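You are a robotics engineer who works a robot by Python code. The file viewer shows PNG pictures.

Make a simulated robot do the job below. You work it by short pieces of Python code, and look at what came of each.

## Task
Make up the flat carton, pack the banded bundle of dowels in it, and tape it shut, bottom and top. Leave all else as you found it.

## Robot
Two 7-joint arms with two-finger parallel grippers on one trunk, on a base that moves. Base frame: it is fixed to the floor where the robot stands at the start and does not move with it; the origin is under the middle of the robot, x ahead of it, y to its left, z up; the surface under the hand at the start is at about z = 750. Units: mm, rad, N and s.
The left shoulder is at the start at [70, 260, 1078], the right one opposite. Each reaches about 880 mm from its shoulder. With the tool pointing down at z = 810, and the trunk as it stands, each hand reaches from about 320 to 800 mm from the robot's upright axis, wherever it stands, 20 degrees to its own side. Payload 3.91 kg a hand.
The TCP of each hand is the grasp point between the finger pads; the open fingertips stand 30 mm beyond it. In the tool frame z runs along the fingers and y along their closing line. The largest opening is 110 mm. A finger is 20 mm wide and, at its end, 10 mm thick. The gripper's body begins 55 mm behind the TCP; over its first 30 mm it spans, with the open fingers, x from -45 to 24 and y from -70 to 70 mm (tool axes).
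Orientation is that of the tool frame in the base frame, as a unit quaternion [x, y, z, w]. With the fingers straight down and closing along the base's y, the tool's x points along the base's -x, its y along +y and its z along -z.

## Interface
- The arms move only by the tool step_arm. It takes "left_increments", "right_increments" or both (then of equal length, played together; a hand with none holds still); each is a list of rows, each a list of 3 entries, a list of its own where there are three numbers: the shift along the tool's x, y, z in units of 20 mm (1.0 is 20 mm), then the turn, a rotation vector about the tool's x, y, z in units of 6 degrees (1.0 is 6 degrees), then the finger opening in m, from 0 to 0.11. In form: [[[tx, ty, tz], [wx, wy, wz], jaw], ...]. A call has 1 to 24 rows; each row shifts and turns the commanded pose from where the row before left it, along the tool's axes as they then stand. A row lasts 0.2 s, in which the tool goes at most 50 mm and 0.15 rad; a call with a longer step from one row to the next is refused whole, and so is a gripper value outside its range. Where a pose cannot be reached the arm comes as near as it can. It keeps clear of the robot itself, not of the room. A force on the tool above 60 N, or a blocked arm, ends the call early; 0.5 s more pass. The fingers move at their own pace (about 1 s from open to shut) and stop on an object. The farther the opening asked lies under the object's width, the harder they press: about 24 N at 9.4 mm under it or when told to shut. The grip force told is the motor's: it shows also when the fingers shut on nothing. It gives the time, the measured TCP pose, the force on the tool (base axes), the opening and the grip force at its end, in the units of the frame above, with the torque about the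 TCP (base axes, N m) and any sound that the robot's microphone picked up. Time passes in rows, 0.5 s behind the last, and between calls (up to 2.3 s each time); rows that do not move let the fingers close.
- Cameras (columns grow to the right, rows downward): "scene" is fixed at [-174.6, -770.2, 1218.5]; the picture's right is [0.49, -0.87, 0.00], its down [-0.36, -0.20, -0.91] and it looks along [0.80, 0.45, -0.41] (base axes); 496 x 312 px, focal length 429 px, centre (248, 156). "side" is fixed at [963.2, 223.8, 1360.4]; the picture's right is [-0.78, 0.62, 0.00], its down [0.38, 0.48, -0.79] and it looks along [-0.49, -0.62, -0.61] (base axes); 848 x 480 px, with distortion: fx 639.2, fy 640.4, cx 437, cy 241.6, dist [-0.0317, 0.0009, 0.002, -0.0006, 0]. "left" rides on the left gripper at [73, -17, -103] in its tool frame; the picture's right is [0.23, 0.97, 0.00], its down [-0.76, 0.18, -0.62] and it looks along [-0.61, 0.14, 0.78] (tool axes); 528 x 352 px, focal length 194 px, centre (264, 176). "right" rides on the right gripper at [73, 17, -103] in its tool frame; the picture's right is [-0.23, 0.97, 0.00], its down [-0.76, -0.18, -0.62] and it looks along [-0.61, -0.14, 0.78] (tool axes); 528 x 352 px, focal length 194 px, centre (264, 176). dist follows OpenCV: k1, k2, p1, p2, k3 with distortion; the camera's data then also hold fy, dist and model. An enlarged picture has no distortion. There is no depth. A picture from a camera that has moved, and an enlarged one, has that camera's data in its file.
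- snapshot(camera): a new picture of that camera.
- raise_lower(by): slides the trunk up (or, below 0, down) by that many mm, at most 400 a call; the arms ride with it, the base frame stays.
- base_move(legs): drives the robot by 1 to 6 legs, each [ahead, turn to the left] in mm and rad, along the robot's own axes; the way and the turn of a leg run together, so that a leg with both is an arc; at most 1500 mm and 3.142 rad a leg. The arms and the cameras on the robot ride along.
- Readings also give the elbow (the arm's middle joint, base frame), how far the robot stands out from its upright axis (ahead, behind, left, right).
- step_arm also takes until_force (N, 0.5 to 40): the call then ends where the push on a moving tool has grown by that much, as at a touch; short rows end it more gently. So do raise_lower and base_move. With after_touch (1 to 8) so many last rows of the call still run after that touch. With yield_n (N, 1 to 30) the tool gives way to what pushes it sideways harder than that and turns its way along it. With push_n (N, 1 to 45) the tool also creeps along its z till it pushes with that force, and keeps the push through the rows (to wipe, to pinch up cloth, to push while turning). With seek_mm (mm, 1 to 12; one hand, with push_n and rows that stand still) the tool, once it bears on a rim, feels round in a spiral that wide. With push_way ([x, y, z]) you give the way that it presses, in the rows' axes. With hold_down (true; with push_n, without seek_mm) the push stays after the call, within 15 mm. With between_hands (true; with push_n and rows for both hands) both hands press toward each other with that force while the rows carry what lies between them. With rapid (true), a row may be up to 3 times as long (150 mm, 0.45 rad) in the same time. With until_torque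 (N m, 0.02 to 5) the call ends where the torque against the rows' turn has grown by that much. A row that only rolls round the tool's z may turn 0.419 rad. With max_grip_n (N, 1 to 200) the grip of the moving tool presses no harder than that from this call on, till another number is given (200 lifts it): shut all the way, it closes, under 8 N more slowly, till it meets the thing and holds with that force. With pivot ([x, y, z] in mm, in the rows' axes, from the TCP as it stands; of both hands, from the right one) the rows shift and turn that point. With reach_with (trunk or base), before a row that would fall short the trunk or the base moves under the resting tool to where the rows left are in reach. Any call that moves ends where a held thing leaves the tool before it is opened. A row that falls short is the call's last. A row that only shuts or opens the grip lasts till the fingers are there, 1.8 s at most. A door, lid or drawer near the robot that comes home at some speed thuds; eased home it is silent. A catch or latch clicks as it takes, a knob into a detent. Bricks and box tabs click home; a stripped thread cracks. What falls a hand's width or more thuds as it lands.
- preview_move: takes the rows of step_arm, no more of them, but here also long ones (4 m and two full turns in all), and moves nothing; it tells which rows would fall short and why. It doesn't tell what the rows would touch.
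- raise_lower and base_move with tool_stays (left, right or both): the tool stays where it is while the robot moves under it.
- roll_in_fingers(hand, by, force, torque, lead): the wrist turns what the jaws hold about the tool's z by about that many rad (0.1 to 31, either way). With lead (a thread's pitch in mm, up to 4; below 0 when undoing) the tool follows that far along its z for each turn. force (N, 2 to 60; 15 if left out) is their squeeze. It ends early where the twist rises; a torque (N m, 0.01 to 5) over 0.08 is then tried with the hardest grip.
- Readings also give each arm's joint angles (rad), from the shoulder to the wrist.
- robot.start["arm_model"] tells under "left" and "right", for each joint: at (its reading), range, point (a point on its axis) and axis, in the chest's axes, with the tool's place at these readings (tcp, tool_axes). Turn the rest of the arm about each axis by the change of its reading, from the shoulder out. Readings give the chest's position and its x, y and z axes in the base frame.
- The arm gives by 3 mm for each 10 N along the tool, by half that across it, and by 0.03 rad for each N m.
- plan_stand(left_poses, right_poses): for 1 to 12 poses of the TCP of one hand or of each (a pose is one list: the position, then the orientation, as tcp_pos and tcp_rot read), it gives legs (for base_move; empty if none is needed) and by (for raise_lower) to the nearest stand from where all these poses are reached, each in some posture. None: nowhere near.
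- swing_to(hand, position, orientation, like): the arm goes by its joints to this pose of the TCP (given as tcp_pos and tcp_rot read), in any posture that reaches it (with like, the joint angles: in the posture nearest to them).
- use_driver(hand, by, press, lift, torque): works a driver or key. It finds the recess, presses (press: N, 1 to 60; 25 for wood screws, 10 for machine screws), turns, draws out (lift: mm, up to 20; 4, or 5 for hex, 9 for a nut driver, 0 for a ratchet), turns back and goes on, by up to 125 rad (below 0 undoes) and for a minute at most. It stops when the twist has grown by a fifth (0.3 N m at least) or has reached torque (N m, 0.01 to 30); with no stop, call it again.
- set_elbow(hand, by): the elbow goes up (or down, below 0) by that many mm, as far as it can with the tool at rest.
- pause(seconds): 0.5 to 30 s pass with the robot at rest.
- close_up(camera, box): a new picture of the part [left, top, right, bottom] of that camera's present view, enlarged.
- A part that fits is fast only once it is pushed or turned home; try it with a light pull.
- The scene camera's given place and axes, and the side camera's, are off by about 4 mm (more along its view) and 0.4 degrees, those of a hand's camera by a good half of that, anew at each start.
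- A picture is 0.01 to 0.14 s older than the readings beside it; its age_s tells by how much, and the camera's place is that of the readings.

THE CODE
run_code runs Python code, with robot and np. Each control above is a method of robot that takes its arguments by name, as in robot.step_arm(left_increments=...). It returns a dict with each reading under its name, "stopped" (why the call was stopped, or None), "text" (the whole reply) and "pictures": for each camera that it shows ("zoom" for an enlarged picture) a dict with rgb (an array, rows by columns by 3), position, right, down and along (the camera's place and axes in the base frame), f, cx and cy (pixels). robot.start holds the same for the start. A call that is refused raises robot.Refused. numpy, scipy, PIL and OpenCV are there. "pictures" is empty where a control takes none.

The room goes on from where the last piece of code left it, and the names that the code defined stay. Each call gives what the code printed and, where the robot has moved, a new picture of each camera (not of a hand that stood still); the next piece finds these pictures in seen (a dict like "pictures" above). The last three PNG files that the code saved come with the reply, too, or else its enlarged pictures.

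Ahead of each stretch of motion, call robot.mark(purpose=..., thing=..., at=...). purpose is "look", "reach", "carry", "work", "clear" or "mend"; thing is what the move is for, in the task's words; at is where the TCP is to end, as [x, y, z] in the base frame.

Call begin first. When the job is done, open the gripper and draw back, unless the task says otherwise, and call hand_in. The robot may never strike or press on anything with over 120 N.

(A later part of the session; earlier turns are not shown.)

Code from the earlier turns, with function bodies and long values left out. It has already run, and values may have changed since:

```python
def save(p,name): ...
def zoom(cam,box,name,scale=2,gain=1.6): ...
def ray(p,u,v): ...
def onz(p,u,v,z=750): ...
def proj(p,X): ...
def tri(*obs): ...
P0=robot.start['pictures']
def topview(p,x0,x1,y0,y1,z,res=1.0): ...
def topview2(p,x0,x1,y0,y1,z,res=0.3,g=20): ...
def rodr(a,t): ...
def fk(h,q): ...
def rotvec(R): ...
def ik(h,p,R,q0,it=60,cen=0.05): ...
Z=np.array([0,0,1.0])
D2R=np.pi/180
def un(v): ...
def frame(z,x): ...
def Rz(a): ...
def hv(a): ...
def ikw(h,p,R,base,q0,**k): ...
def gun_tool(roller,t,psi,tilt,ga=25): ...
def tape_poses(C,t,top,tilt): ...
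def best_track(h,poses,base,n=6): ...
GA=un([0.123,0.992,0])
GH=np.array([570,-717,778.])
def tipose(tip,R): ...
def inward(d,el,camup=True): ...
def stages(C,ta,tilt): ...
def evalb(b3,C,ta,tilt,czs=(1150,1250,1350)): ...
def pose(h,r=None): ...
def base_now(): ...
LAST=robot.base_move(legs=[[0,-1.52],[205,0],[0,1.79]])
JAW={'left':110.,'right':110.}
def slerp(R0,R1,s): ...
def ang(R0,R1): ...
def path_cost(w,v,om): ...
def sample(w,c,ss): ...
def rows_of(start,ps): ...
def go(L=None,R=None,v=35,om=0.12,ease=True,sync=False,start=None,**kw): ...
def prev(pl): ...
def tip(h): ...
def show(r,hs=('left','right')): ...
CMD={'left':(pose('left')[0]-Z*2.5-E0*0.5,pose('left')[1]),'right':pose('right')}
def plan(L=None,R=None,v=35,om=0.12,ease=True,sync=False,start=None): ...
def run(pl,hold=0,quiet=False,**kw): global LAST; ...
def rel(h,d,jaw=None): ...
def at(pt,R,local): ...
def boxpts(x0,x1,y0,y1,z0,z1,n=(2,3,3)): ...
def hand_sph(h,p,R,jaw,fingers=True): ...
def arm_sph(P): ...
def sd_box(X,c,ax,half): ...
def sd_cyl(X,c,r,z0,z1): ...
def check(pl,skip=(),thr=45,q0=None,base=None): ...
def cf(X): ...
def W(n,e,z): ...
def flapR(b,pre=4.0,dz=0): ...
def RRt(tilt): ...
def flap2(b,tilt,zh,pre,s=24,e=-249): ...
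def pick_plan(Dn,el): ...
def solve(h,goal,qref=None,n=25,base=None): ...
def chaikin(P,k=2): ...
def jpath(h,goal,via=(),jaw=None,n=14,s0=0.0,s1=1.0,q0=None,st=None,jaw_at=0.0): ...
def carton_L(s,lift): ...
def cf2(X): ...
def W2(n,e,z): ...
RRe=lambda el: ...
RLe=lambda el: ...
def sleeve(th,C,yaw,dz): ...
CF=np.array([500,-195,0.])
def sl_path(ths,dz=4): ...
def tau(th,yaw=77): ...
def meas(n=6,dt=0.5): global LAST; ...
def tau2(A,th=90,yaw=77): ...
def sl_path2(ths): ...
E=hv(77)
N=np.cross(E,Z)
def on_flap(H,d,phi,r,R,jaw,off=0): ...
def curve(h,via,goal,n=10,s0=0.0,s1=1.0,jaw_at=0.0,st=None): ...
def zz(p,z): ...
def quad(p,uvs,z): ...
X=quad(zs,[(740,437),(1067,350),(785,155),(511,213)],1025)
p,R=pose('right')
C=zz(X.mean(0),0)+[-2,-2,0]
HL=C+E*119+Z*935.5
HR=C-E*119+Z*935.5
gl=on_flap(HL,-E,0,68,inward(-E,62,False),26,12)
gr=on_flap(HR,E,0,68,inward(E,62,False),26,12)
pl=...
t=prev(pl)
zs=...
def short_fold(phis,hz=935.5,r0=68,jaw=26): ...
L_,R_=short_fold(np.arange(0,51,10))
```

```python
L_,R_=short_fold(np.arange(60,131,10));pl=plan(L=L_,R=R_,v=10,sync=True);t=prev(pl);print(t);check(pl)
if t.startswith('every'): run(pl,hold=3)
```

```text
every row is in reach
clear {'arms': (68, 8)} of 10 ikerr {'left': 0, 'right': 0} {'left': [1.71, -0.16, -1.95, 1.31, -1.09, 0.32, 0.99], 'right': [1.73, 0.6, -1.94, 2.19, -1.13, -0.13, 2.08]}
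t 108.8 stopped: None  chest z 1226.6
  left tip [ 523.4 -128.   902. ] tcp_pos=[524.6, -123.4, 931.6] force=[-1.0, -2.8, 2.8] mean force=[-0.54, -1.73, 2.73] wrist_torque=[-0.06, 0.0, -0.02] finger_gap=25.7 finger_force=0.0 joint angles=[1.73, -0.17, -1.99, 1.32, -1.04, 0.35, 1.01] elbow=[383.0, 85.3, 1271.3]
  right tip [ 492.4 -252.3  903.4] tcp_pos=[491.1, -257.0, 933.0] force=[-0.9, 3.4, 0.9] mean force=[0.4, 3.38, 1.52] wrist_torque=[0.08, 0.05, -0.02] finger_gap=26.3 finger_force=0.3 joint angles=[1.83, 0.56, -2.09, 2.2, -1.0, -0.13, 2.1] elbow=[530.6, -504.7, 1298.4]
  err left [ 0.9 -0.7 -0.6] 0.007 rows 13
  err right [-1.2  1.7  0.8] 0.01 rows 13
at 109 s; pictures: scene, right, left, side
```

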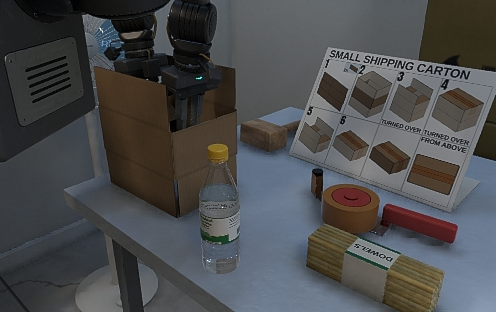

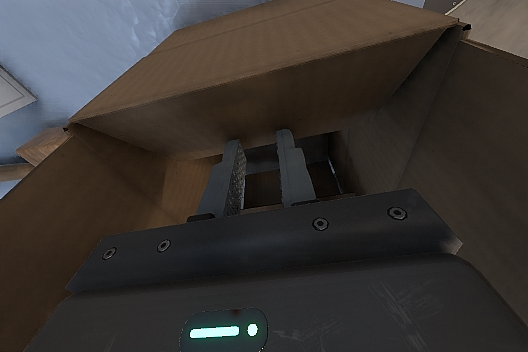

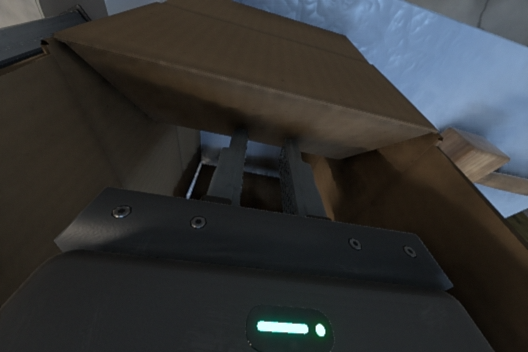

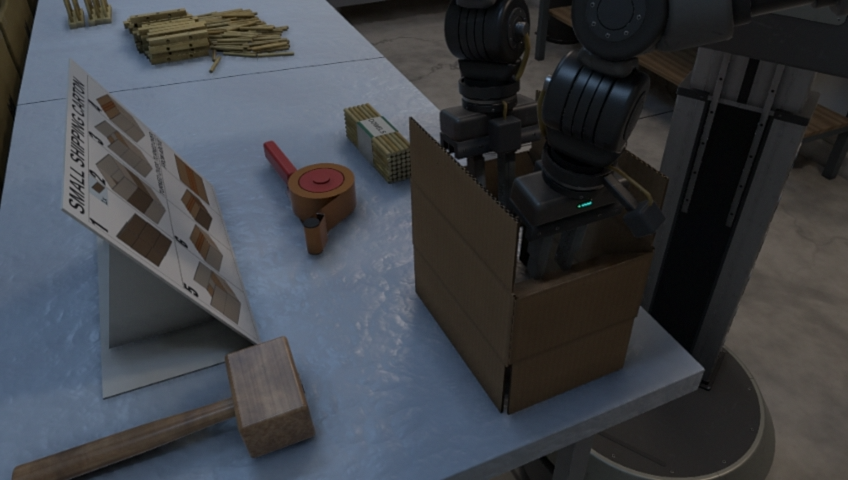

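```python
L_,R_=short_fold([136,142]);run(plan(L=L_,R=R_,v=6,sync=True),hold=2)
L_,R_=short_fold([130,115,100,85,70]);run(plan(L=L_,R=R_,v=16,sync=True),hold=2)
zs=zoom('side',[380,20,760,420],'a2.png',scale=1.8)
```

```text
t 110.1 stopped: None  chest z 1224.3
  left tip [ 524.8 -120.8  891.6] tcp_pos=[525.6, -117.6, 921.4] force=[-0.4, -2.6, 1.7] mean force=[-0.5, -2.55, 1.84] wrist_torque=[-0.06, 0.0, -0.03] finger_gap=25.7 finger_force=0.0 joint angles=[1.74, -0.19, -2.04, 1.31, -1.03, 0.34, 1.02] elbow=[382.7, 79.1, 1274.7]
  right tip [ 490.2 -259.9  893.7] tcp_pos=[489.5, -263.1, 923.5] force=[0.7, 1.3, 2.2] mean force=[0.42, 2.43, 2.17] wrist_torque=[0.08, 0.04, 0.0] finger_gap=26.1 finger_force=0.2 joint angles=[1.82, 0.54, -2.11, 2.18, -1.02, -0.1, 2.1] elbow=[534.1, -497.7, 1293.4]
  err left [ 0.6 -0.8 -1.4] 0.004 rows 6
  err right [-1.4  1.5  0.7] 0.004 rows 6
t 111.9 stopped: None  chest z 1225.8
  left tip [ 521.7 -133.5  958.8] tcp_pos=[524.7, -121.1, 985.9] force=[-0.8, -0.1, 0.6] mean force=[0.14, 0.24, 0.54] wrist_torque=[0.03, 0.0, 0.0] finger_gap=25.7 finger_force=0.1 joint angles=[1.74, 0.01, -1.87, 1.38, -0.94, 0.5, 0.97] elbow=[371.4, 152.8, 1281.4]
  right tip [ 494.  -247.3  961.1] tcp_pos=[491.1, -259.8, 988.2] force=[0.3, 0.2, 0.3] mean force=[0.44, -0.06, -0.1] wrist_torque=[0.03, 0.03, -0.04] finger_gap=26.1 finger_force=0.0 joint angles=[1.89, 0.8, -2.02, 2.35, -0.87, -0.19, 2.0] elbow=[503.9, -587.9, 1300.9]
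  err left [ 0.7  0.1 -1.6] 0.005 rows 8
  err right [-0.8  0.5  0.7] 0.002 rows 8
at 112 s; pictures: scene, right, left, side, a2.png
```

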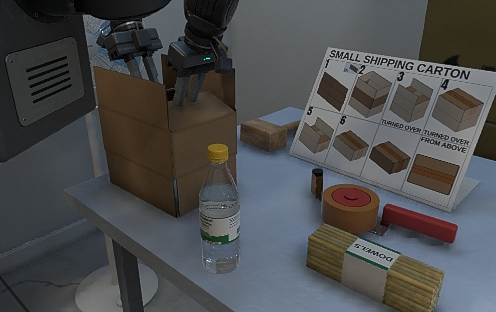

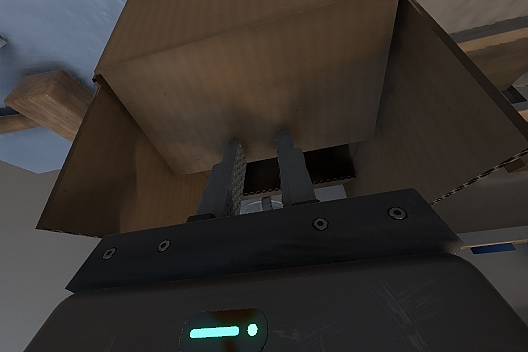

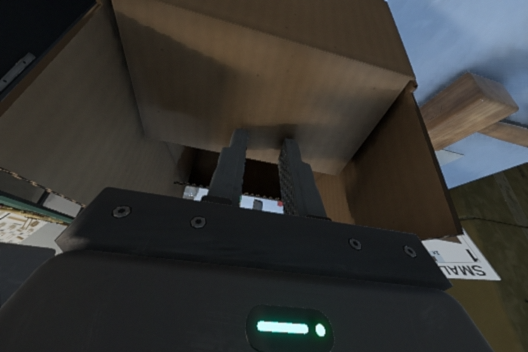

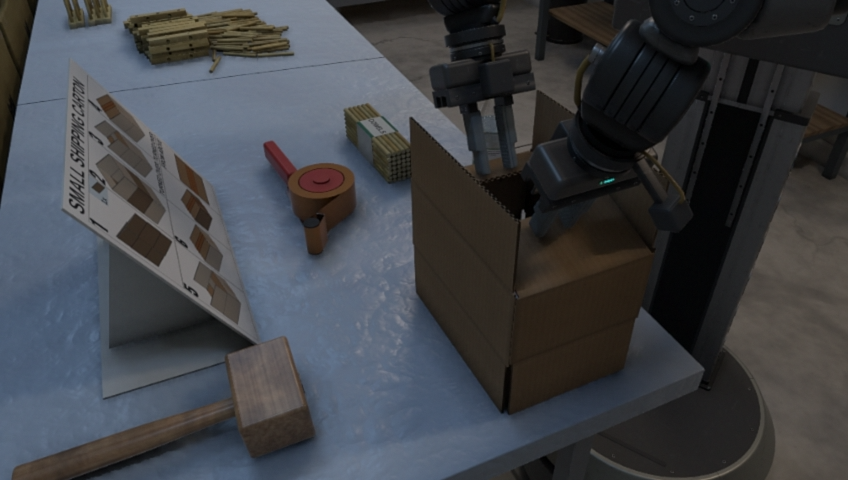

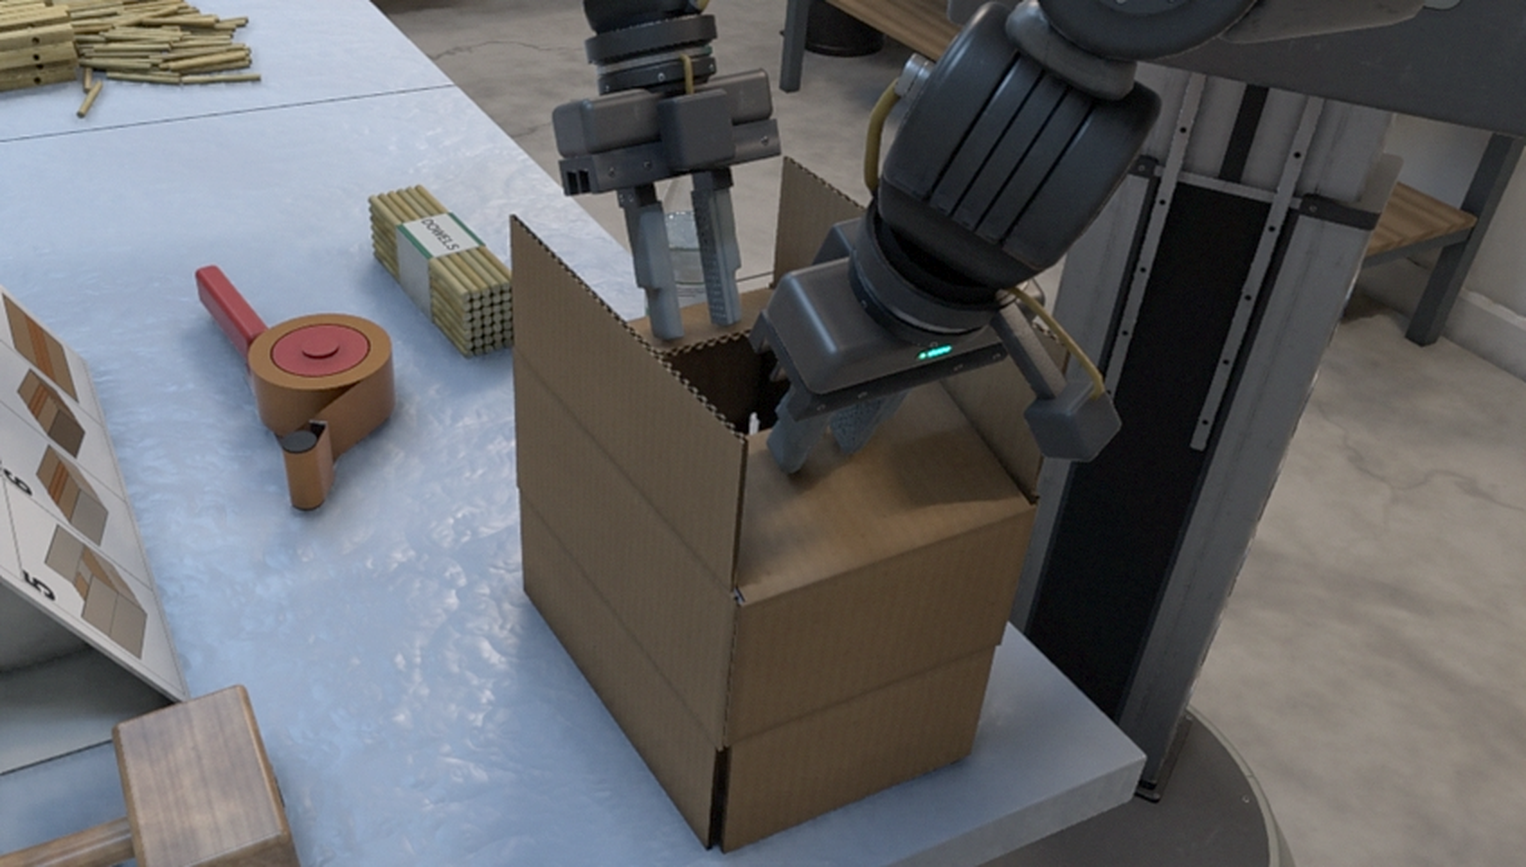

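```python
def cc(X): X=np.array(X)-C; return np.array([X@N,X@E,X[2]])
PR=seen['right'];PL=seen['left']
for k,o in {'far top R':[(PR,35,229),(zs,511,214)],'far top L':[(PL,462,236),(zs,745,440)],'hinge far L':[(PL,414,80),(zs,745,602)],'near top R':[(zs,786,156),(seen['scene'],165,88)],'hinge far R':[(PR,96,76),(seen['scene'],235,112)]}.items():
    X,e=tri(*o);print(k,cc(X),e)
print(cc(onz(PR,35,229,1025)),cc(onz(PL,462,236,1025)),cc(onz(PR,96,76,937)),cc(onz(PL,414,80,937)))
print('side',cc(onz(zs,511,214,1025)),cc(onz(zs,745,440,1025)),cc(onz(zs,786,156,1025)),cc(onz(zs,1036,497,940)),cc(onz(zs,733,594,940)))
za=zoom('scene',[85,40,255,225],'a1.png',scale=3)
```

```text
far top R [  88.6 -120.4 1023.3] [2.2, 2.2]
far top L [  82.8  115.9 1024.1] [1.2, 1.2]
hinge far L [ 78.5 121.7 934.3] [0.7, 0.7]
near top R [ -91.  -120.9 1019.9] [1.4, 1.4]
hinge far R [  82.7 -124.2  935.5] [3.5, 3.5]
[  88.4 -122.3 1025. ] [  83.   114.9 1025. ] [  85.1 -126.3  937. ] [ 76.7 122.4 937. ]
side [  90.  -113.2 1025. ] [  84.6  118.8 1025. ] [ -83.4 -112.4 1025. ] [-87.8 123.9 940. ] [ 84.4 120.8 940. ]
at 112 s; pictures: a1.png
```

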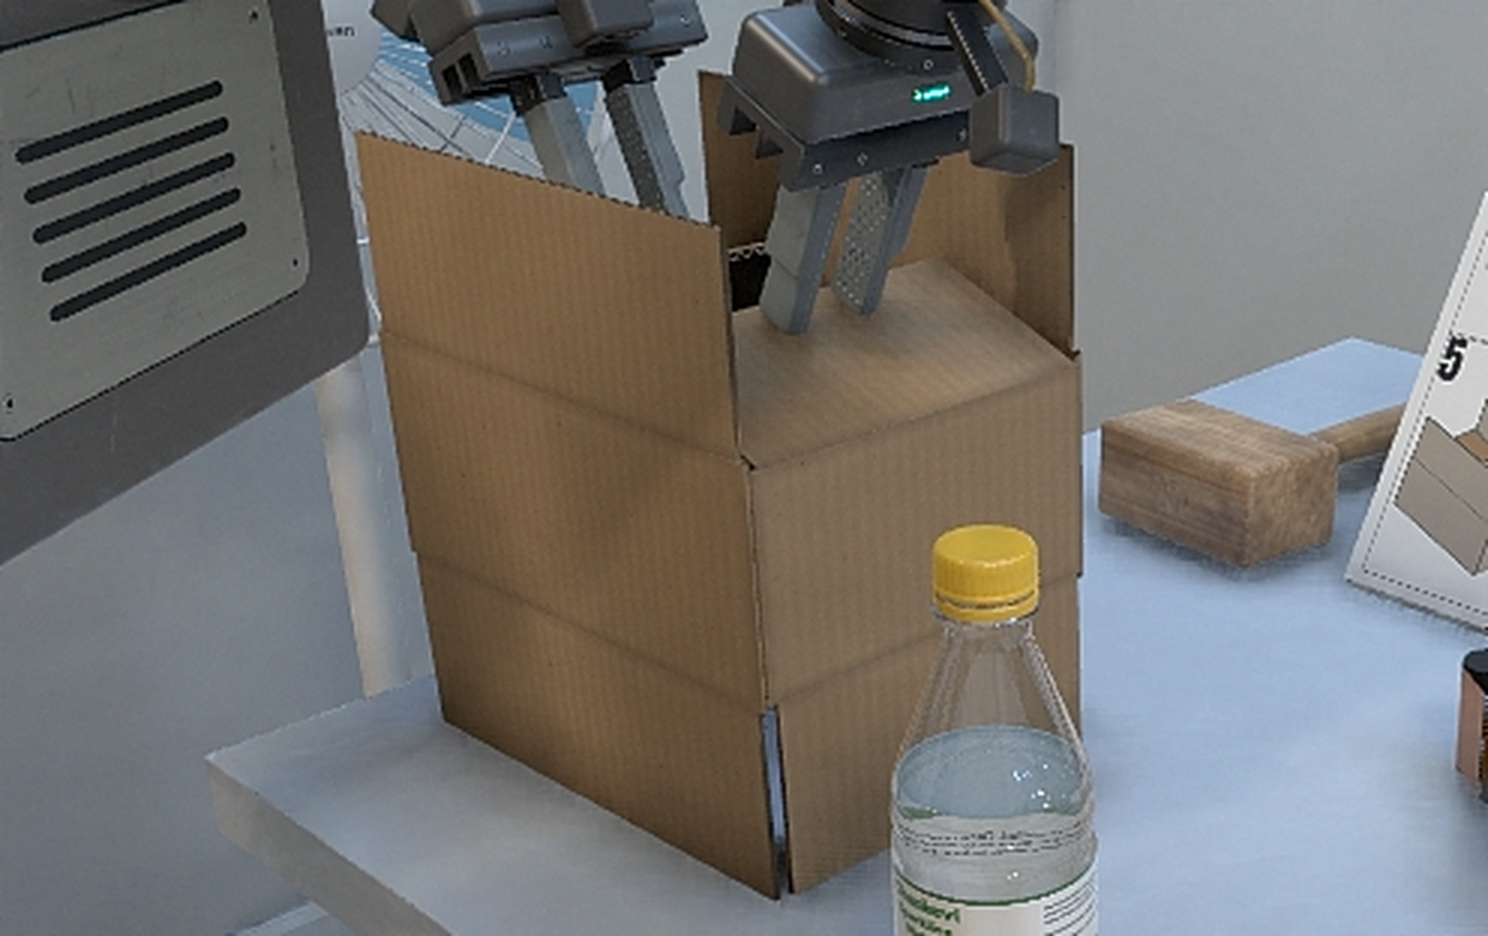

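```python
BIAS=np.array([3.5,3,0.5])
_ray,_proj=ray,proj
def fixed(p): return np.linalg.norm(np.array(p['position'])-P0['side']['position'])<1 or np.linalg.norm(np.array(p['position'])-P0['scene']['position'])<1
def ray(p,u,v):
    o,d=_ray(p,u,v);return (o-BIAS if fixed(p) else o),d
def proj(p,X): return _proj(p,np.array(X,float)+(BIAS if fixed(p) else 0))
C=C-N*1.5-E*2;E=hv(78.3);N=np.cross(E,Z)
def K(n,e,z): return C+N*n+E*e+Z*z
def far_grip(phi,e=-58,hz=940,r=60,el=10,camup=False,n0=86):
    Q=rodr(E,-phi*D2R);return tipose(K(n0,e,hz)+Q@(Z*r),Q@inward(E,el,camup))
RH=inward(N,90,False)
gl=(*tipose(K(-42,0,966),RH),100);gr=(*far_grip(0,-140),32)
wr=[tipose(K(0,-110,985),inward(E,60,False))]
wr+=curve('right',[tipose(K(15,-150,997),inward(E,40,False))[0]],gr,st=wr[0])
pl=plan(L=curve('left',[CMD['left'][0]+Z*12-E*15],gl),R=wr,v=25)
t=prev(pl);print(t);q=check(pl)
pl2=plan(L=[tipose(K(-42,0,937),RH)],R=[far_grip(0)]+[far_grip(a) for a in range(10,80,11)],start={h:pl[h][1][-1][:2] for h in pl});check(pl2,q0=q)
if t.startswith('every'):
    robot.mark(purpose='reach',thing='carton bottom flaps',at=far_grip(0)[0].tolist());run(pl)
    zs=zoom('side',[330,20,760,420],'a2.png',scale=1.8)
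```

```text
every row is in reach
clear {'arms': (105, 0)} of 15 ikerr {'left': 0, 'right': 0} {'left': [1.83, -0.3, -1.78, 1.46, -1.31, 0.28, 2.83], 'right': [1.17, 1.44, -1.79, 2.02, 0.18, 0.46, 1.13]}
clear {'arms': (56, 14)} of 15 ikerr {'left': 0, 'right': 0} {'left': [1.78, -0.31, -1.83, 1.45, -1.28, 0.23, 2.83], 'right': [0.72, 1.19, -1.62, 2.16, 0.51, 0.09, -0.46]}
t 116.3 stopped: None  chest z 1225.9
  left tip [ 466.6 -184.1  965.1] tcp_pos=[466.7, -184.2, 995.1] force=[0.6, 1.4, 0.3] wrist_torque=[-0.02, 0.01, 0.03] finger_gap=99.7 finger_force=0.1 joint angles=[1.85, -0.31, -1.82, 1.47, -1.27, 0.3, 2.85] elbow=[372.5, 29.1, 1316.7]
  right tip [ 562.5 -344.6 1002.5] tcp_pos=[556.5, -373.5, 1007.8] force=[-0.1, -0.2, -0.1] wrist_torque=[0.02, 0.0, 0.01] finger_gap=32.0 finger_force=0.1 joint angles=[1.48, 1.42, -2.14, 2.03, 0.25, 0.45, 1.15] elbow=[351.2, -761.3, 1202.4]
  err left [ 1.8 -0.4 -0.9] 0.007 rows 15
  err right [0.6 2.3 2.6] 0.005 rows 15
at 116 s; pictures: scene, right, left, side, a2.png
```

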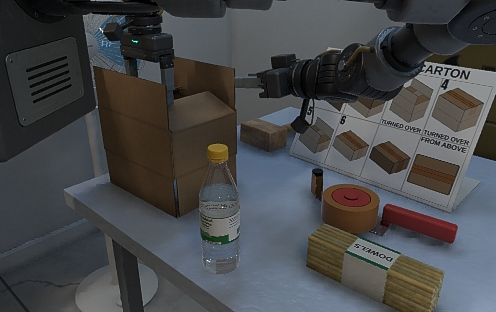

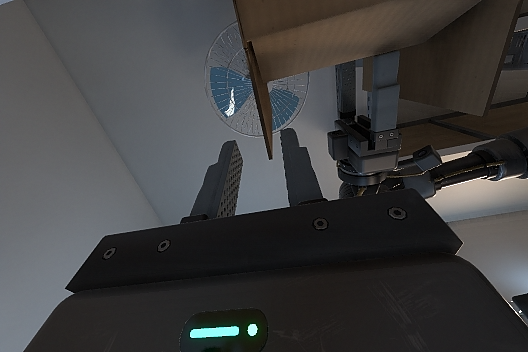

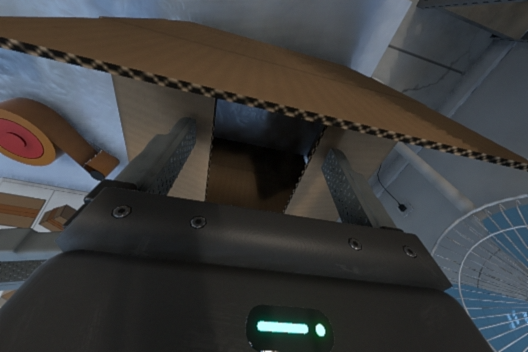

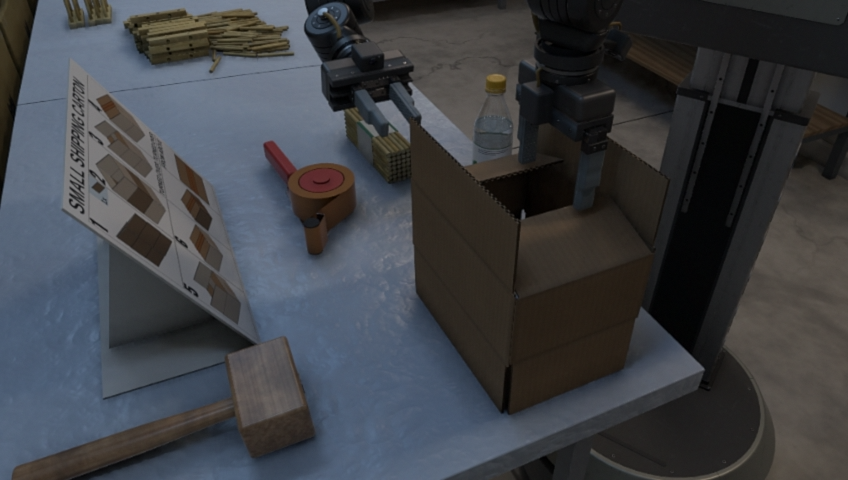

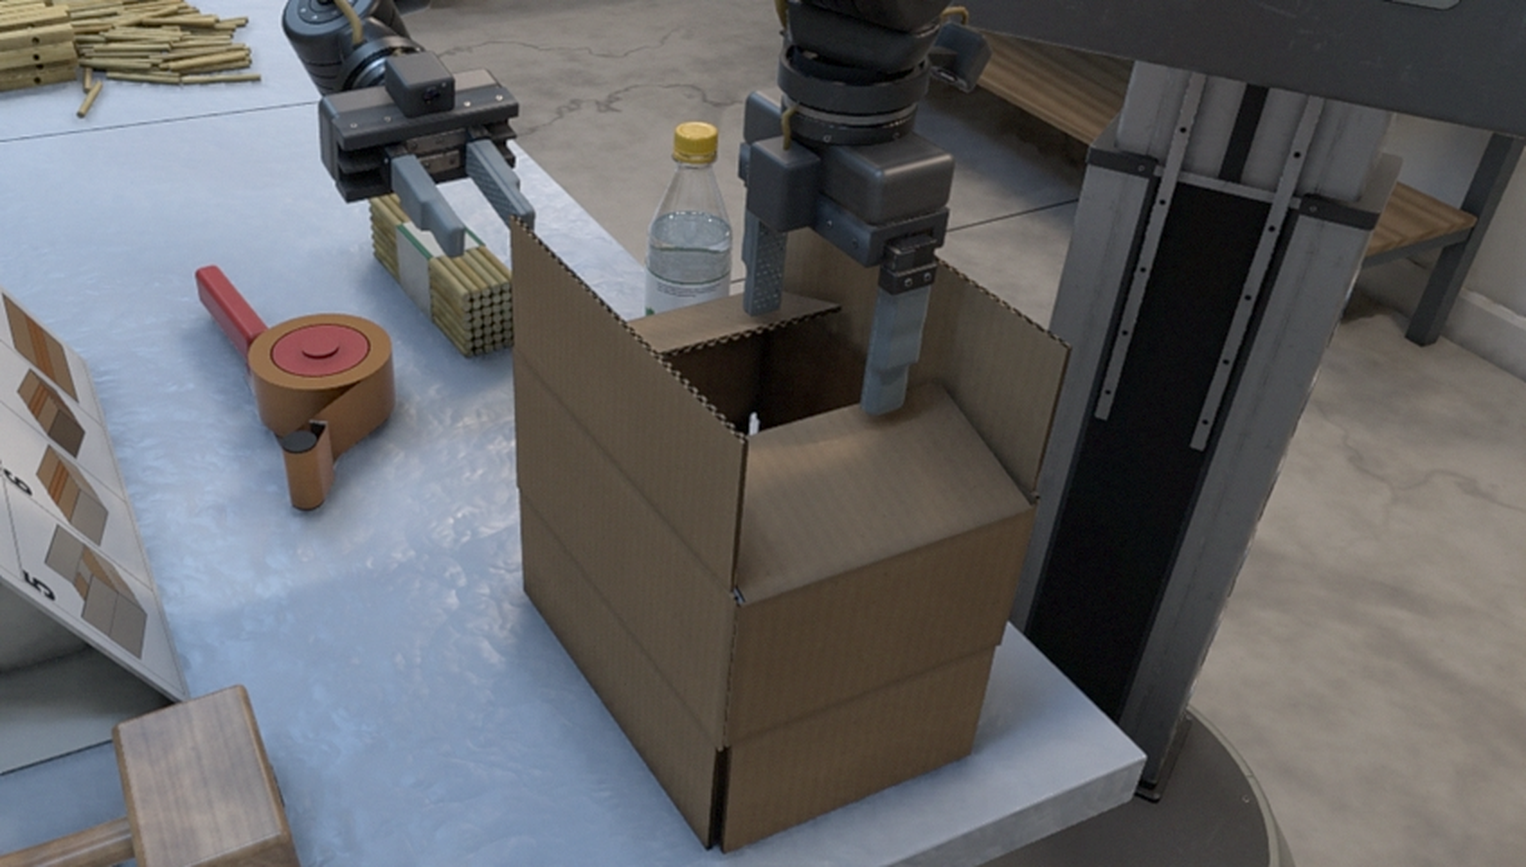

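```python
go(L=[tipose(K(-42,0,936),RH)],R=[far_grip(0,r=59)],v=22,quiet=True)
go(R=[(*far_grip(0,r=59),0)],hold=2)
if 1<LAST['right_finger_gap']<6:
    pl=plan(R=[far_grip(a,r=59,hz=939.3) for a in np.linspace(6,76,11)],om=0.11);t=prev(pl);print(t)
    if t.startswith('every'):
        robot.mark(purpose='work',thing='carton bottom flaps',at=pl['right'][1][-1][0].tolist());run(pl,hold=2)
zs=zoom('side',[330,20,760,420],'a2.png',scale=1.8)
```

```text
err left [-0.1  0.4 -1.3] 0.006 rows 5
  err right [-0.8  1.3  2.1] 0.004 rows 5
t 119.0 stopped: None  chest z 1225.9
  left tip [ 465.  -183.4  934.8] tcp_pos=[465.0, -183.5, 964.8] force=[1.4, -0.1, 1.0] mean force=[0.42, -0.07, 1.27] wrist_torque=[-0.09, -0.03, 0.01] finger_gap=99.8 finger_force=0.2 joint angles=[1.79, -0.32, -1.85, 1.45, -1.25, 0.25, 2.84] elbow=[379.0, 23.0, 1292.5]
  right tip [ 577.1 -265.4 1001.2] tcp_pos=[571.3, -294.4, 1006.4] force=[-1.6, 0.5, 0.6] mean force=[-0.94, 0.08, 0.51] wrist_torque=[0.02, 0.06, 0.07] finger_gap=2.8 finger_force=24.3 joint angles=[1.43, 1.23, -2.08, 2.04, 0.3, 0.26, 1.19] elbow=[411.6, -716.9, 1189.4]
  err right [-1.2  1.1  2.2] 0.007 rows 3
every row is in reach
t 122.3 stopped: None  chest z 1226.1
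  left tip [ 464.8 -183.3  934.4] tcp_pos=[464.8, -183.5, 964.4] force=[0.5, 0.5, 1.9] mean force=[1.46, 0.09, 1.4] wrist_torque=[0.01, -0.07, 0.01] finger_gap=99.7 finger_force=0.1 joint angles=[1.79, -0.32, -1.86, 1.45, -1.25, 0.25, 2.84] elbow=[379.0, 23.0, 1292.5]
  right tip [ 522.4 -252.8  954.7] tcp_pos=[511.7, -280.8, 956.0] force=[-2.0, 0.5, -0.9] mean force=[-1.42, -0.74, 0.22] wrist_torque=[0.14, 0.35, 0.25] finger_gap=2.8 finger_force=23.9 joint angles=[1.06, 1.14, -2.1, 2.15, 0.71, 0.07, -0.42] elbow=[407.8, -705.6, 1124.0]
  err right [0.2 2.1 1.2] 0.012 rows 16
at 122 s; pictures: scene, right, left, side, a2.png
```

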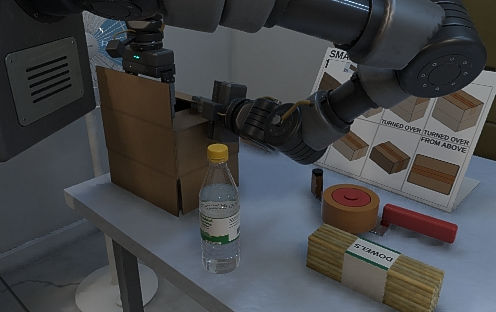

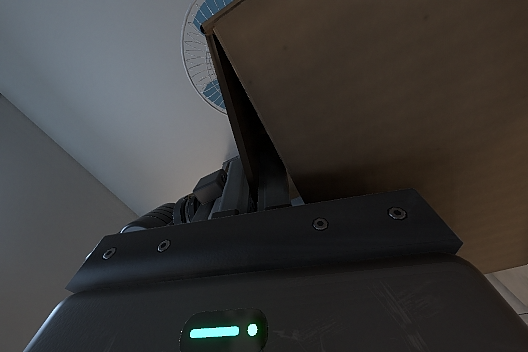

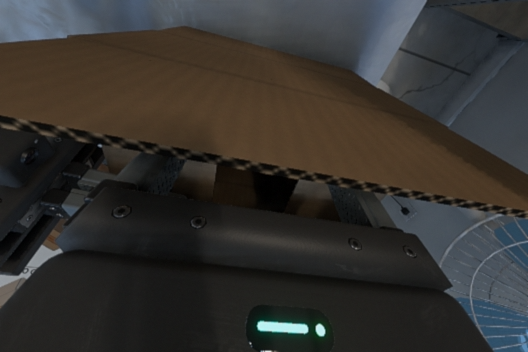

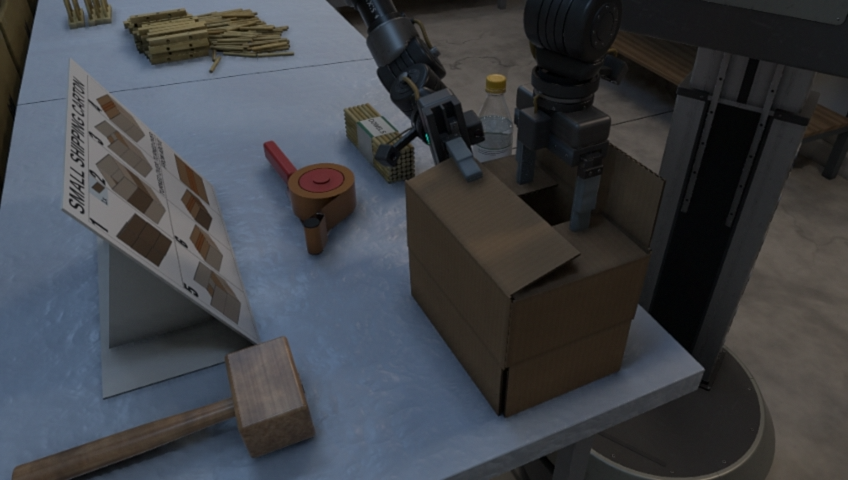

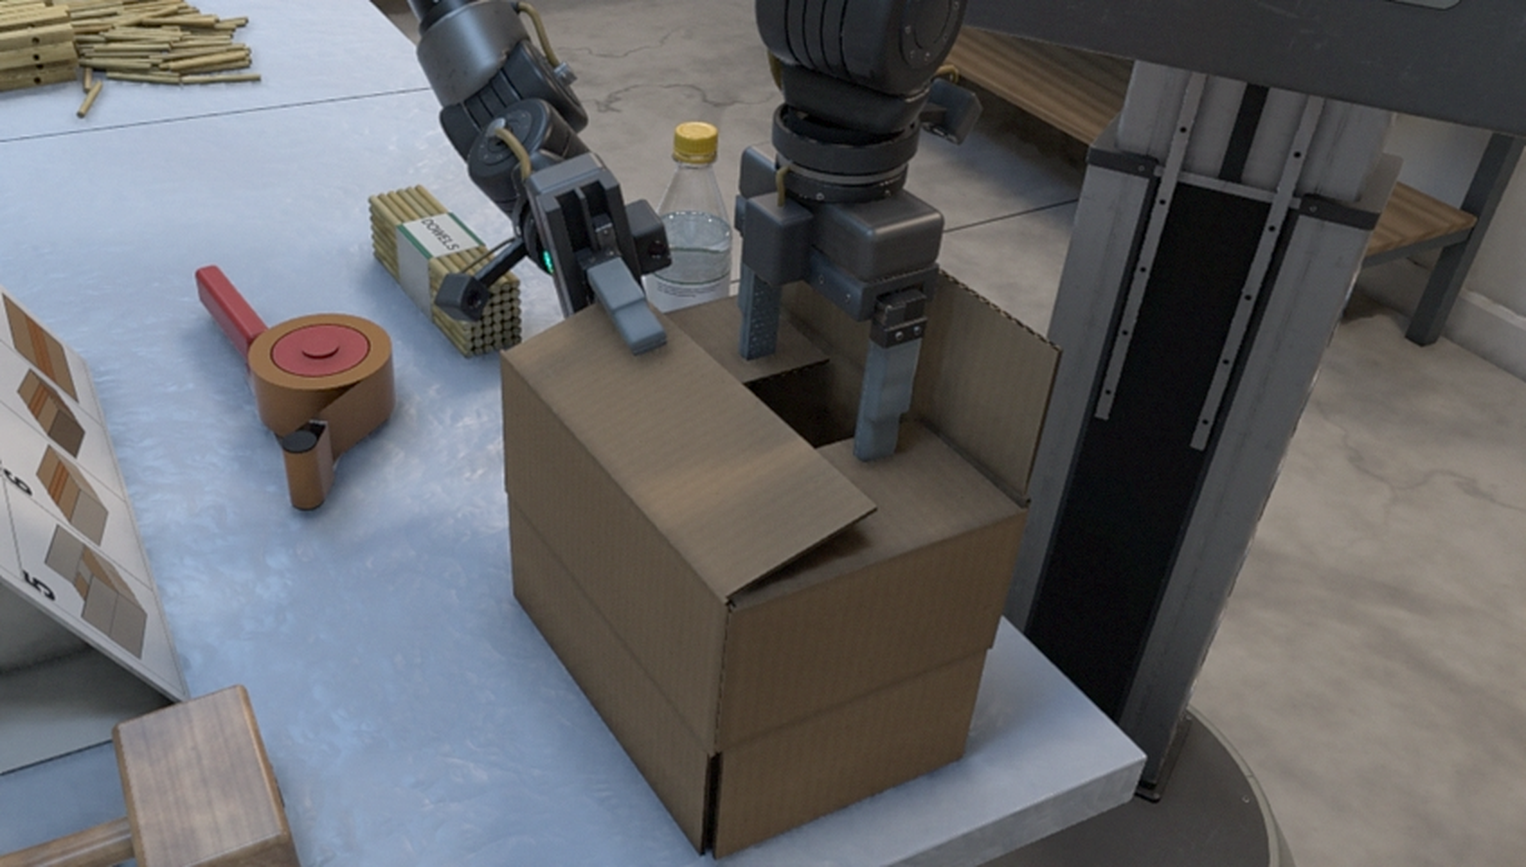

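```python
def holdR(al,el): return inward(N*np.cos(al*D2R)-E*np.sin(al*D2R),el,False)
def hold_pose(n,e,z,al=27,el=45,g=66): return (*at(K(n,e,z),holdR(al,el),[10,0,30]),g)
def gun_sph(p,R,tilt,ga=25):
    a=R[:,2]*np.cos(tilt*D2R)+R[:,0]*np.sin(tilt*D2R);c=R[:,0]*np.cos(tilt*D2R)-R[:,2]*np.sin(tilt*D2R);b=np.cross(a,c)
    P=[(231+13*np.cos(t),34+13*np.sin(t)) for t in np.arange(0,6.28,0.8)]+[(125.7+54*np.cos(t),-26+54*np.sin(t)) for t in np.arange(0,6.28,0.3)]+[(220,7),(205,30),(180,22),(45,25),(45,-45)]
    return np.array([p+(x-ga)*a+y*b+z*c for x,y in P for z in (-28,0,28)])
def tape_way(top,tilt,n=0):
    L=[(150,top-45,90),(133,top-45,90),(133,top,90),(120,top+13,90),(70,top+13,90),(0,top+13,90),(-60,top+13,80),(-105,top+13,55),(-120,top+13,42),(-133,top,32),(-133,top-45,32),(-140,top-65,60)]
    return [gun_tool(K(n,e,z),-E,psi,tilt) for e,z,psi in L]
for cz in (1226,1300):
  for tilt in (32,40):
    bs=(*base_now()[:3],cz);w=tape_way(941,tilt)
    b=best_track('right',w,bs,n=8);ql=solve('left',hold_pose(0,-30,941),base=bs)
    print(cz,tilt,round(b[0]),round(b[1],2),np.round(b[2][0],2),np.round(ql,2))
    JW=dict(JAW);JAW.update(left=66,right=20)
    pl=plan(L=[hold_pose(0,-30,941.1)],R=w[1:5],start={'left':hold_pose(0,-30,941)[:2],'right':w[0]});q=check(pl,q0={'left':ql,'right':b[2][0]},base=bs)
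    pl=plan(L=[hold_pose(-62,-10,941.1)],R=w[5:],start={'left':hold_pose(-62,-10,941)[:2],'right':w[4]});q=check(pl,q0=q,base=bs)
    JAW.update(JW)
    gq=solve('right',(GH+25*GA,inward(GA,tilt)),base=bs);print('  gun pick',None if gq is None else np.round(gq,2))
X,r=hand_sph('left',*hold_pose(0,-30,941));G=gun_sph(*w[4],tilt);print('gun-left',(np.linalg.norm(X[:,None]-G[None],axis=2)-r[:,None]).min())
```

```text
1226 32 0 0.19 [ 2.  -0.2 -2.4  0.9 -0.9  1.4  0.2] [ 1.7 -0.1 -1.9  1.9 -0.7 -0.6  2.4]
clear {'arms': (58, 4)} of 5 ikerr {'left': 0, 'right': 0} {'left': [1.55, -0.02, -1.76, 1.92, -0.83, -0.68, 2.29], 'right': [2.15, 0.04, -2.2, 1.25, -1.01, 1.29, 0.26]}
clear {'arms': (103, 1)} of 19 ikerr {'left': 0, 'right': 0} {'left': [1.48, 0.06, -1.69, 2.15, -1.05, -0.82, 2.46], 'right': [1.88, 1.26, -1.75, 2.11, -1.19, 0.78, -0.17]}
  gun pick [ 0.6  1.2 -1.6  0.7  0.3  1.4 -2.2]
1226 40 0 0.17 [ 1.9 -0.2 -2.4  0.8 -0.8  1.6  0.3] [ 1.7 -0.1 -1.9  1.9 -0.7 -0.7  2.4]
clear {'arms': (54, 4)} of 5 ikerr {'left': 0, 'right': 0} {'left': [1.54, -0.02, -1.75, 1.92, -0.84, -0.69, 2.28], 'right': [2.12, 0.05, -2.25, 1.2, -0.89, 1.43, 0.31]}
clear {'arms': (103, 1)} of 19 ikerr {'left': 0, 'right': 0} {'left': [1.48, 0.06, -1.69, 2.15, -1.05, -0.82, 2.46], 'right': [1.89, 1.2, -1.83, 2.02, -1.21, 0.91, -0.26]}
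  gun pick [ 0.8  1.2 -2.1  0.8  0.5  1.2 -2. ]
1300 32 0 0.2 [ 1.9 -0.2 -2.3  0.9 -0.9  1.3  0.2] [ 1.5 -0.1 -2.   1.8 -0.5 -0.7  2.1]
clear {'arms': (53, 4)} of 5 ikerr {'left': 0, 'right': 0} {'left': [1.35, 0.01, -1.82, 1.82, -0.65, -0.77, 2.02], 'right': [1.99, 0.08, -2.1, 1.28, -1.07, 1.09, 0.23]}
clear {'arms': (103, 1)} of 19 ikerr {'left': 0, 'right': 0} {'left': [1.11, 0.14, -1.57, 2.04, -0.93, -0.96, 1.97], 'right': [1.65, 1.25, -1.75, 2.08, -1.11, 0.64, -0.27]}
  gun pick None
1300 40 0 0.18 [ 1.8 -0.2 -2.4  0.8 -0.7  1.4  0.4] [ 1.5 -0.1 -2.   1.8 -0.5 -0.7  2.2]
clear {'arms': (50, 4)} of 5 ikerr {'left': 0, 'right': 0} {'left': [1.36, 0.01, -1.84, 1.82, -0.65, -0.76, 2.02], 'right': [1.99, 0.07, -2.22, 1.24, -0.88, 1.27, 0.31]}
clear {'arms': (100, 0)} of 19 ikerr {'left': 0, 'right': 0} {'left': [1.12, 0.14, -1.57, 2.04, -0.93, -0.95, 1.97], 'right': [1.67, 1.19, -1.82, 1.97, -1.14, 0.78, -0.36]}
  gun pick [ 0.6  0.9 -1.6  0.2  0.1  1.5 -2.4]
gun-left 25.05333856884798
at 122 s; pictures: none, as the robot has not moved
```

```python
HN=K(-86,-28,940)
def near_fold(phis,H,g=66): return [on_flap(H,N,ph,66,inward(N,np.interp(ph,[0,60],[68,55]),False),g) for ph in phis]
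g0=on_flap(HN,N,0,66,inward(N,70,False),66,12)
w=curve('left',[K(-42,0,1072),K(-112,-25,1072)],g0,n=24,s0=0.4,jaw_at=0.3)
pl=plan(L=w,v=28);t=prev(pl);print(t);q=check(pl)
pl2=plan(L=near_fold(np.arange(0,61,10),HN),v=10,start={'left':g0[:2]});check(pl2,q0=q)
if t.startswith('every'):
    robot.mark(purpose='reach',thing='carton bottom flaps',at=g0[0].tolist());run(pl,quiet=True)
    t=prev(pl2);print(t)
    if t.startswith('every'):
        robot.mark(purpose='work',thing='carton bottom flaps',at=hold_pose(0,-30,941)[0].tolist());run(pl2,hold=2)
zs=zoom('side',[330,20,760,420],'a2.png',scale=1.8)
```

```text
left hand would fall short: row 6, 7, 8, 9 (row 6: joint 5, 7 at its end (1 is at the shoulder); short by 17.0 mm and 0.052 rad; another posture of the arm reaches the last pose; with reach_with the robot looks for a place from which the rows are in reach)
clear {'arms': (48, 0)} of 9 ikerr {'left': 96, 'right': 0} {'left': [1.76, -0.2, -1.54, 1.84, -1.44, -0.08, 2.97]}
clear {'arms': (43, 9)} of 10 ikerr {'left': 94, 'right': 0} {'left': [1.58, -0.21, -1.58, 1.81, -1.44, -0.56, 2.97]}
at 122 s; pictures: scene, side, a2.png
```

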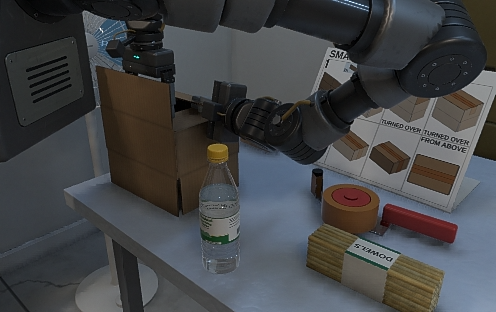

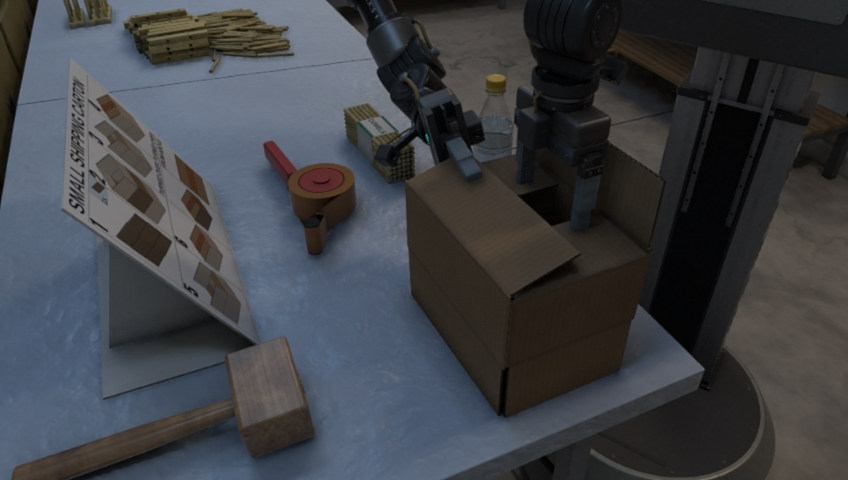

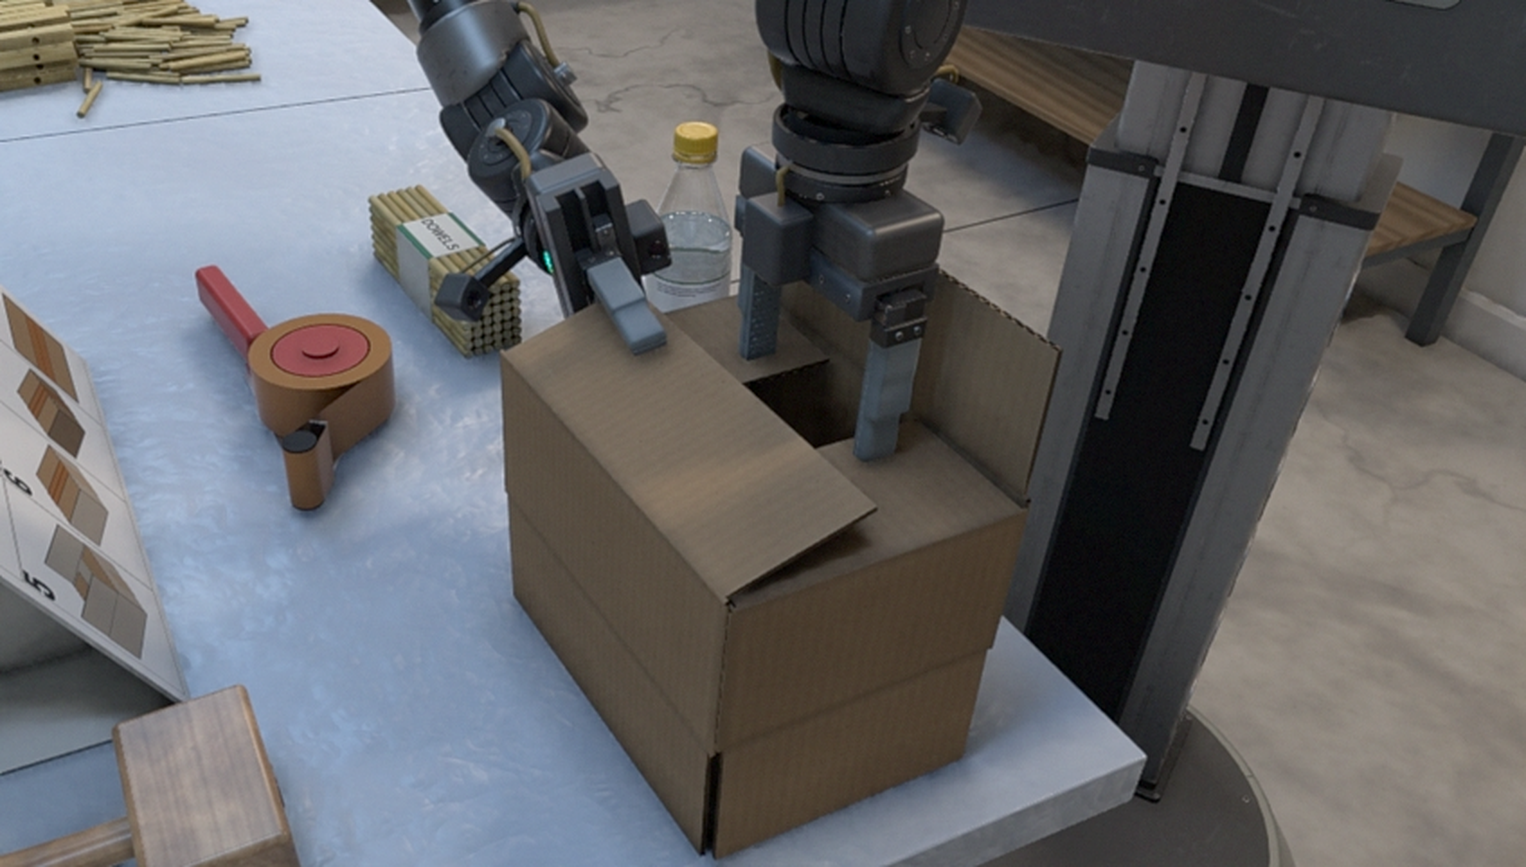

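```python
def near_fold(phis,H,g=66,off=0): return [on_flap(H,N,ph,np.interp(ph,[0,45,70],[62,60,61]),holdR(27,np.interp(ph,[0,60],[58,48])),g,off) for ph in phis]
HN=K(-86,-32,940)
g0=near_fold([0],HN,off=12)[0]
w=curve('left',[K(-42,0,1070),K(-135,-20,1070)],g0,n=24,s0=0.35,jaw_at=0.3)
pl=plan(L=w,v=28);t=prev(pl);print(t);q=check(pl)
def flap_sd(X,H,d,phi,hl=117):
    f=Z*np.cos(phi*D2R)+d*np.sin(phi*D2R);a=np.cross(Z,d);return sd_box(X,H+f*42.5,[f,a,np.cross(f,a)],np.array([42.5,hl,1.6]))
print([round((flap_sd(hand_sph('left',*s)[0],K(-86,0,940),N,0)-hand_sph('left',*s)[1]).min()) for s in pl['left'][1]])
pl2=plan(L=near_fold(np.arange(0,71,10),HN),v=10,start={'left':g0[:2]});check(pl2,q0=q)
```

```text
left hand would fall short: row 8 (row 8: joint 5, 7 at its end (1 is at the shoulder); short by 24.0 mm and 0.122 rad; the last pose is in reach with the trunk moved by 50.0 mm; with reach_with the robot looks for a place from which the rows are in reach)
clear {'arms': (49, 0)} of 10 ikerr {'left': 20, 'right': 0} {'left': [1.68, -0.12, -1.51, 2.29, -1.44, -0.43, 2.97]}
[20, 32, 30, 20, 13, 12, 16, 13, 12, 12]
clear {'arms': (62, 11)} of 12 ikerr {'left': 6, 'right': 0} {'left': [1.62, -0.04, -1.71, 2.05, -1.03, -0.65, 2.54]}
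at 122 s; pictures: scene, side
```

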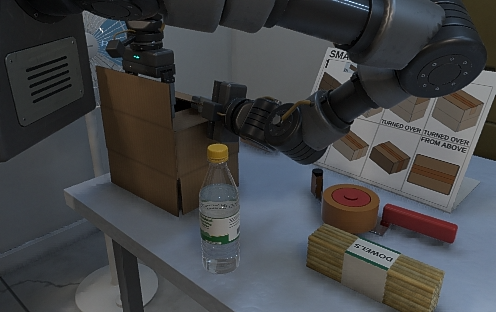

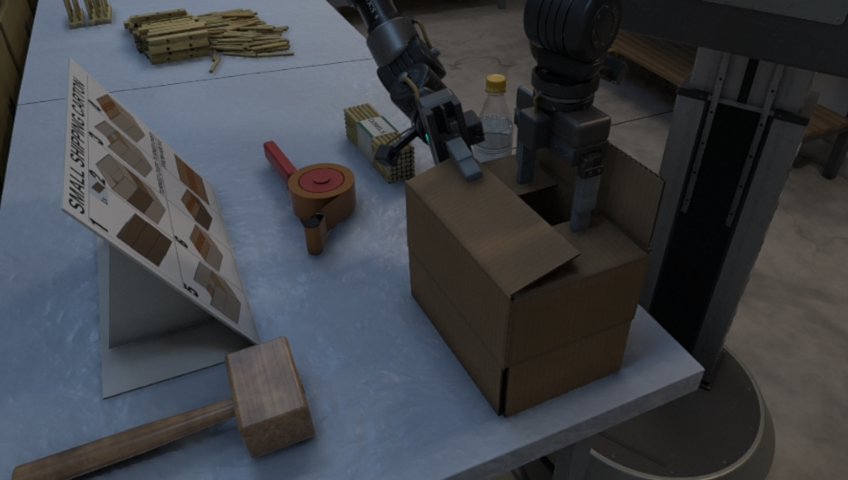

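```python
def near_fold(phis,H,g=30,off=0): return [on_flap(H,N,ph,np.interp(ph,[0,45,70],[62,62,66]),holdR(np.interp(ph,[0,70],[48,30]),np.interp(ph,[0,60],[52,47])),g,off) for ph in phis]
HN=K(-86,-26,940)
g0=near_fold([0],HN,off=11)[0]
w=curve('left',[K(-42,0,1068),K(-130,-5,1068)],g0,n=24,s0=0.33,s1=0.9,jaw_at=0.3)
pl=plan(L=w,v=28);t=prev(pl);print(t);q=check(pl)
cl=[round((flap_sd(hand_sph('left',*s)[0],K(-86,0,940),N,0)-hand_sph('left',*s)[1]).min()) for s in pl['left'][1]];print(cl)
pl2=plan(L=near_fold(np.arange(0,71,10),HN),v=10,start={'left':g0[:2]});check(pl2,q0=q)
if t.startswith('every') and min(cl)>6:
    robot.mark(purpose='reach',thing='carton bottom flaps',at=g0[0].tolist());run(pl,quiet=True)
    t=prev(pl2);print(t)
    if t.startswith('every'):
        robot.mark(purpose='work',thing='carton bottom flaps',at=hold_pose(0,-30,941)[0].tolist());run(pl2,hold=2)
    zs=zoom('side',[330,20,760,420],'a2.png',scale=1.8)
```

```text
every row is in reach
clear {'arms': (48, 0)} of 14 ikerr {'left': 0, 'right': 0} {'left': [1.74, 0.11, -1.69, 2.3, -0.92, -0.43, 2.32]}
[20, 32, 31, 27, 21, 14, 12, 11, 9, 10, 14, 11, 9, 10]
clear {'arms': (54, 11)} of 12 ikerr {'left': 0, 'right': 0} {'left': [1.58, 0.02, -1.68, 2.04, -0.98, -0.64, 2.38]}
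  err left [ 0.3 -0.2 -0.7] 0.007 rows 14
every row is in reach
t 128.4 stopped: None  chest z 1225.2
  left tip [ 471.2 -212.9  970.6] tcp_pos=[456.1, -199.5, 992.8] force=[-7.1, 0.2, 3.4] mean force=[-7.41, 0.48, 2.43] wrist_torque=[0.03, 0.19, 0.1] finger_gap=29.4 finger_force=0.1 joint angles=[1.64, 0.01, -1.74, 2.05, -0.93, -0.62, 2.42] elbow=[374.9, 146.4, 1248.7]
  right tip [ 526.4 -253.6  954.7] tcp_pos=[514.9, -281.3, 955.9] force=[6.9, -1.5, 0.7] mean force=[6.99, -1.12, 0.06] wrist_torque=[0.07, 0.18, -0.63] finger_gap=2.8 finger_force=23.8 joint angles=[1.05, 1.14, -2.09, 2.15, 0.73, 0.05, -0.44] elbow=[409.1, -705.3, 1122.5]
  err left [-2.5 -0.9 -1.2] 0.011 rows 14
at 128 s; pictures: scene, right, left, side, a2.png
```

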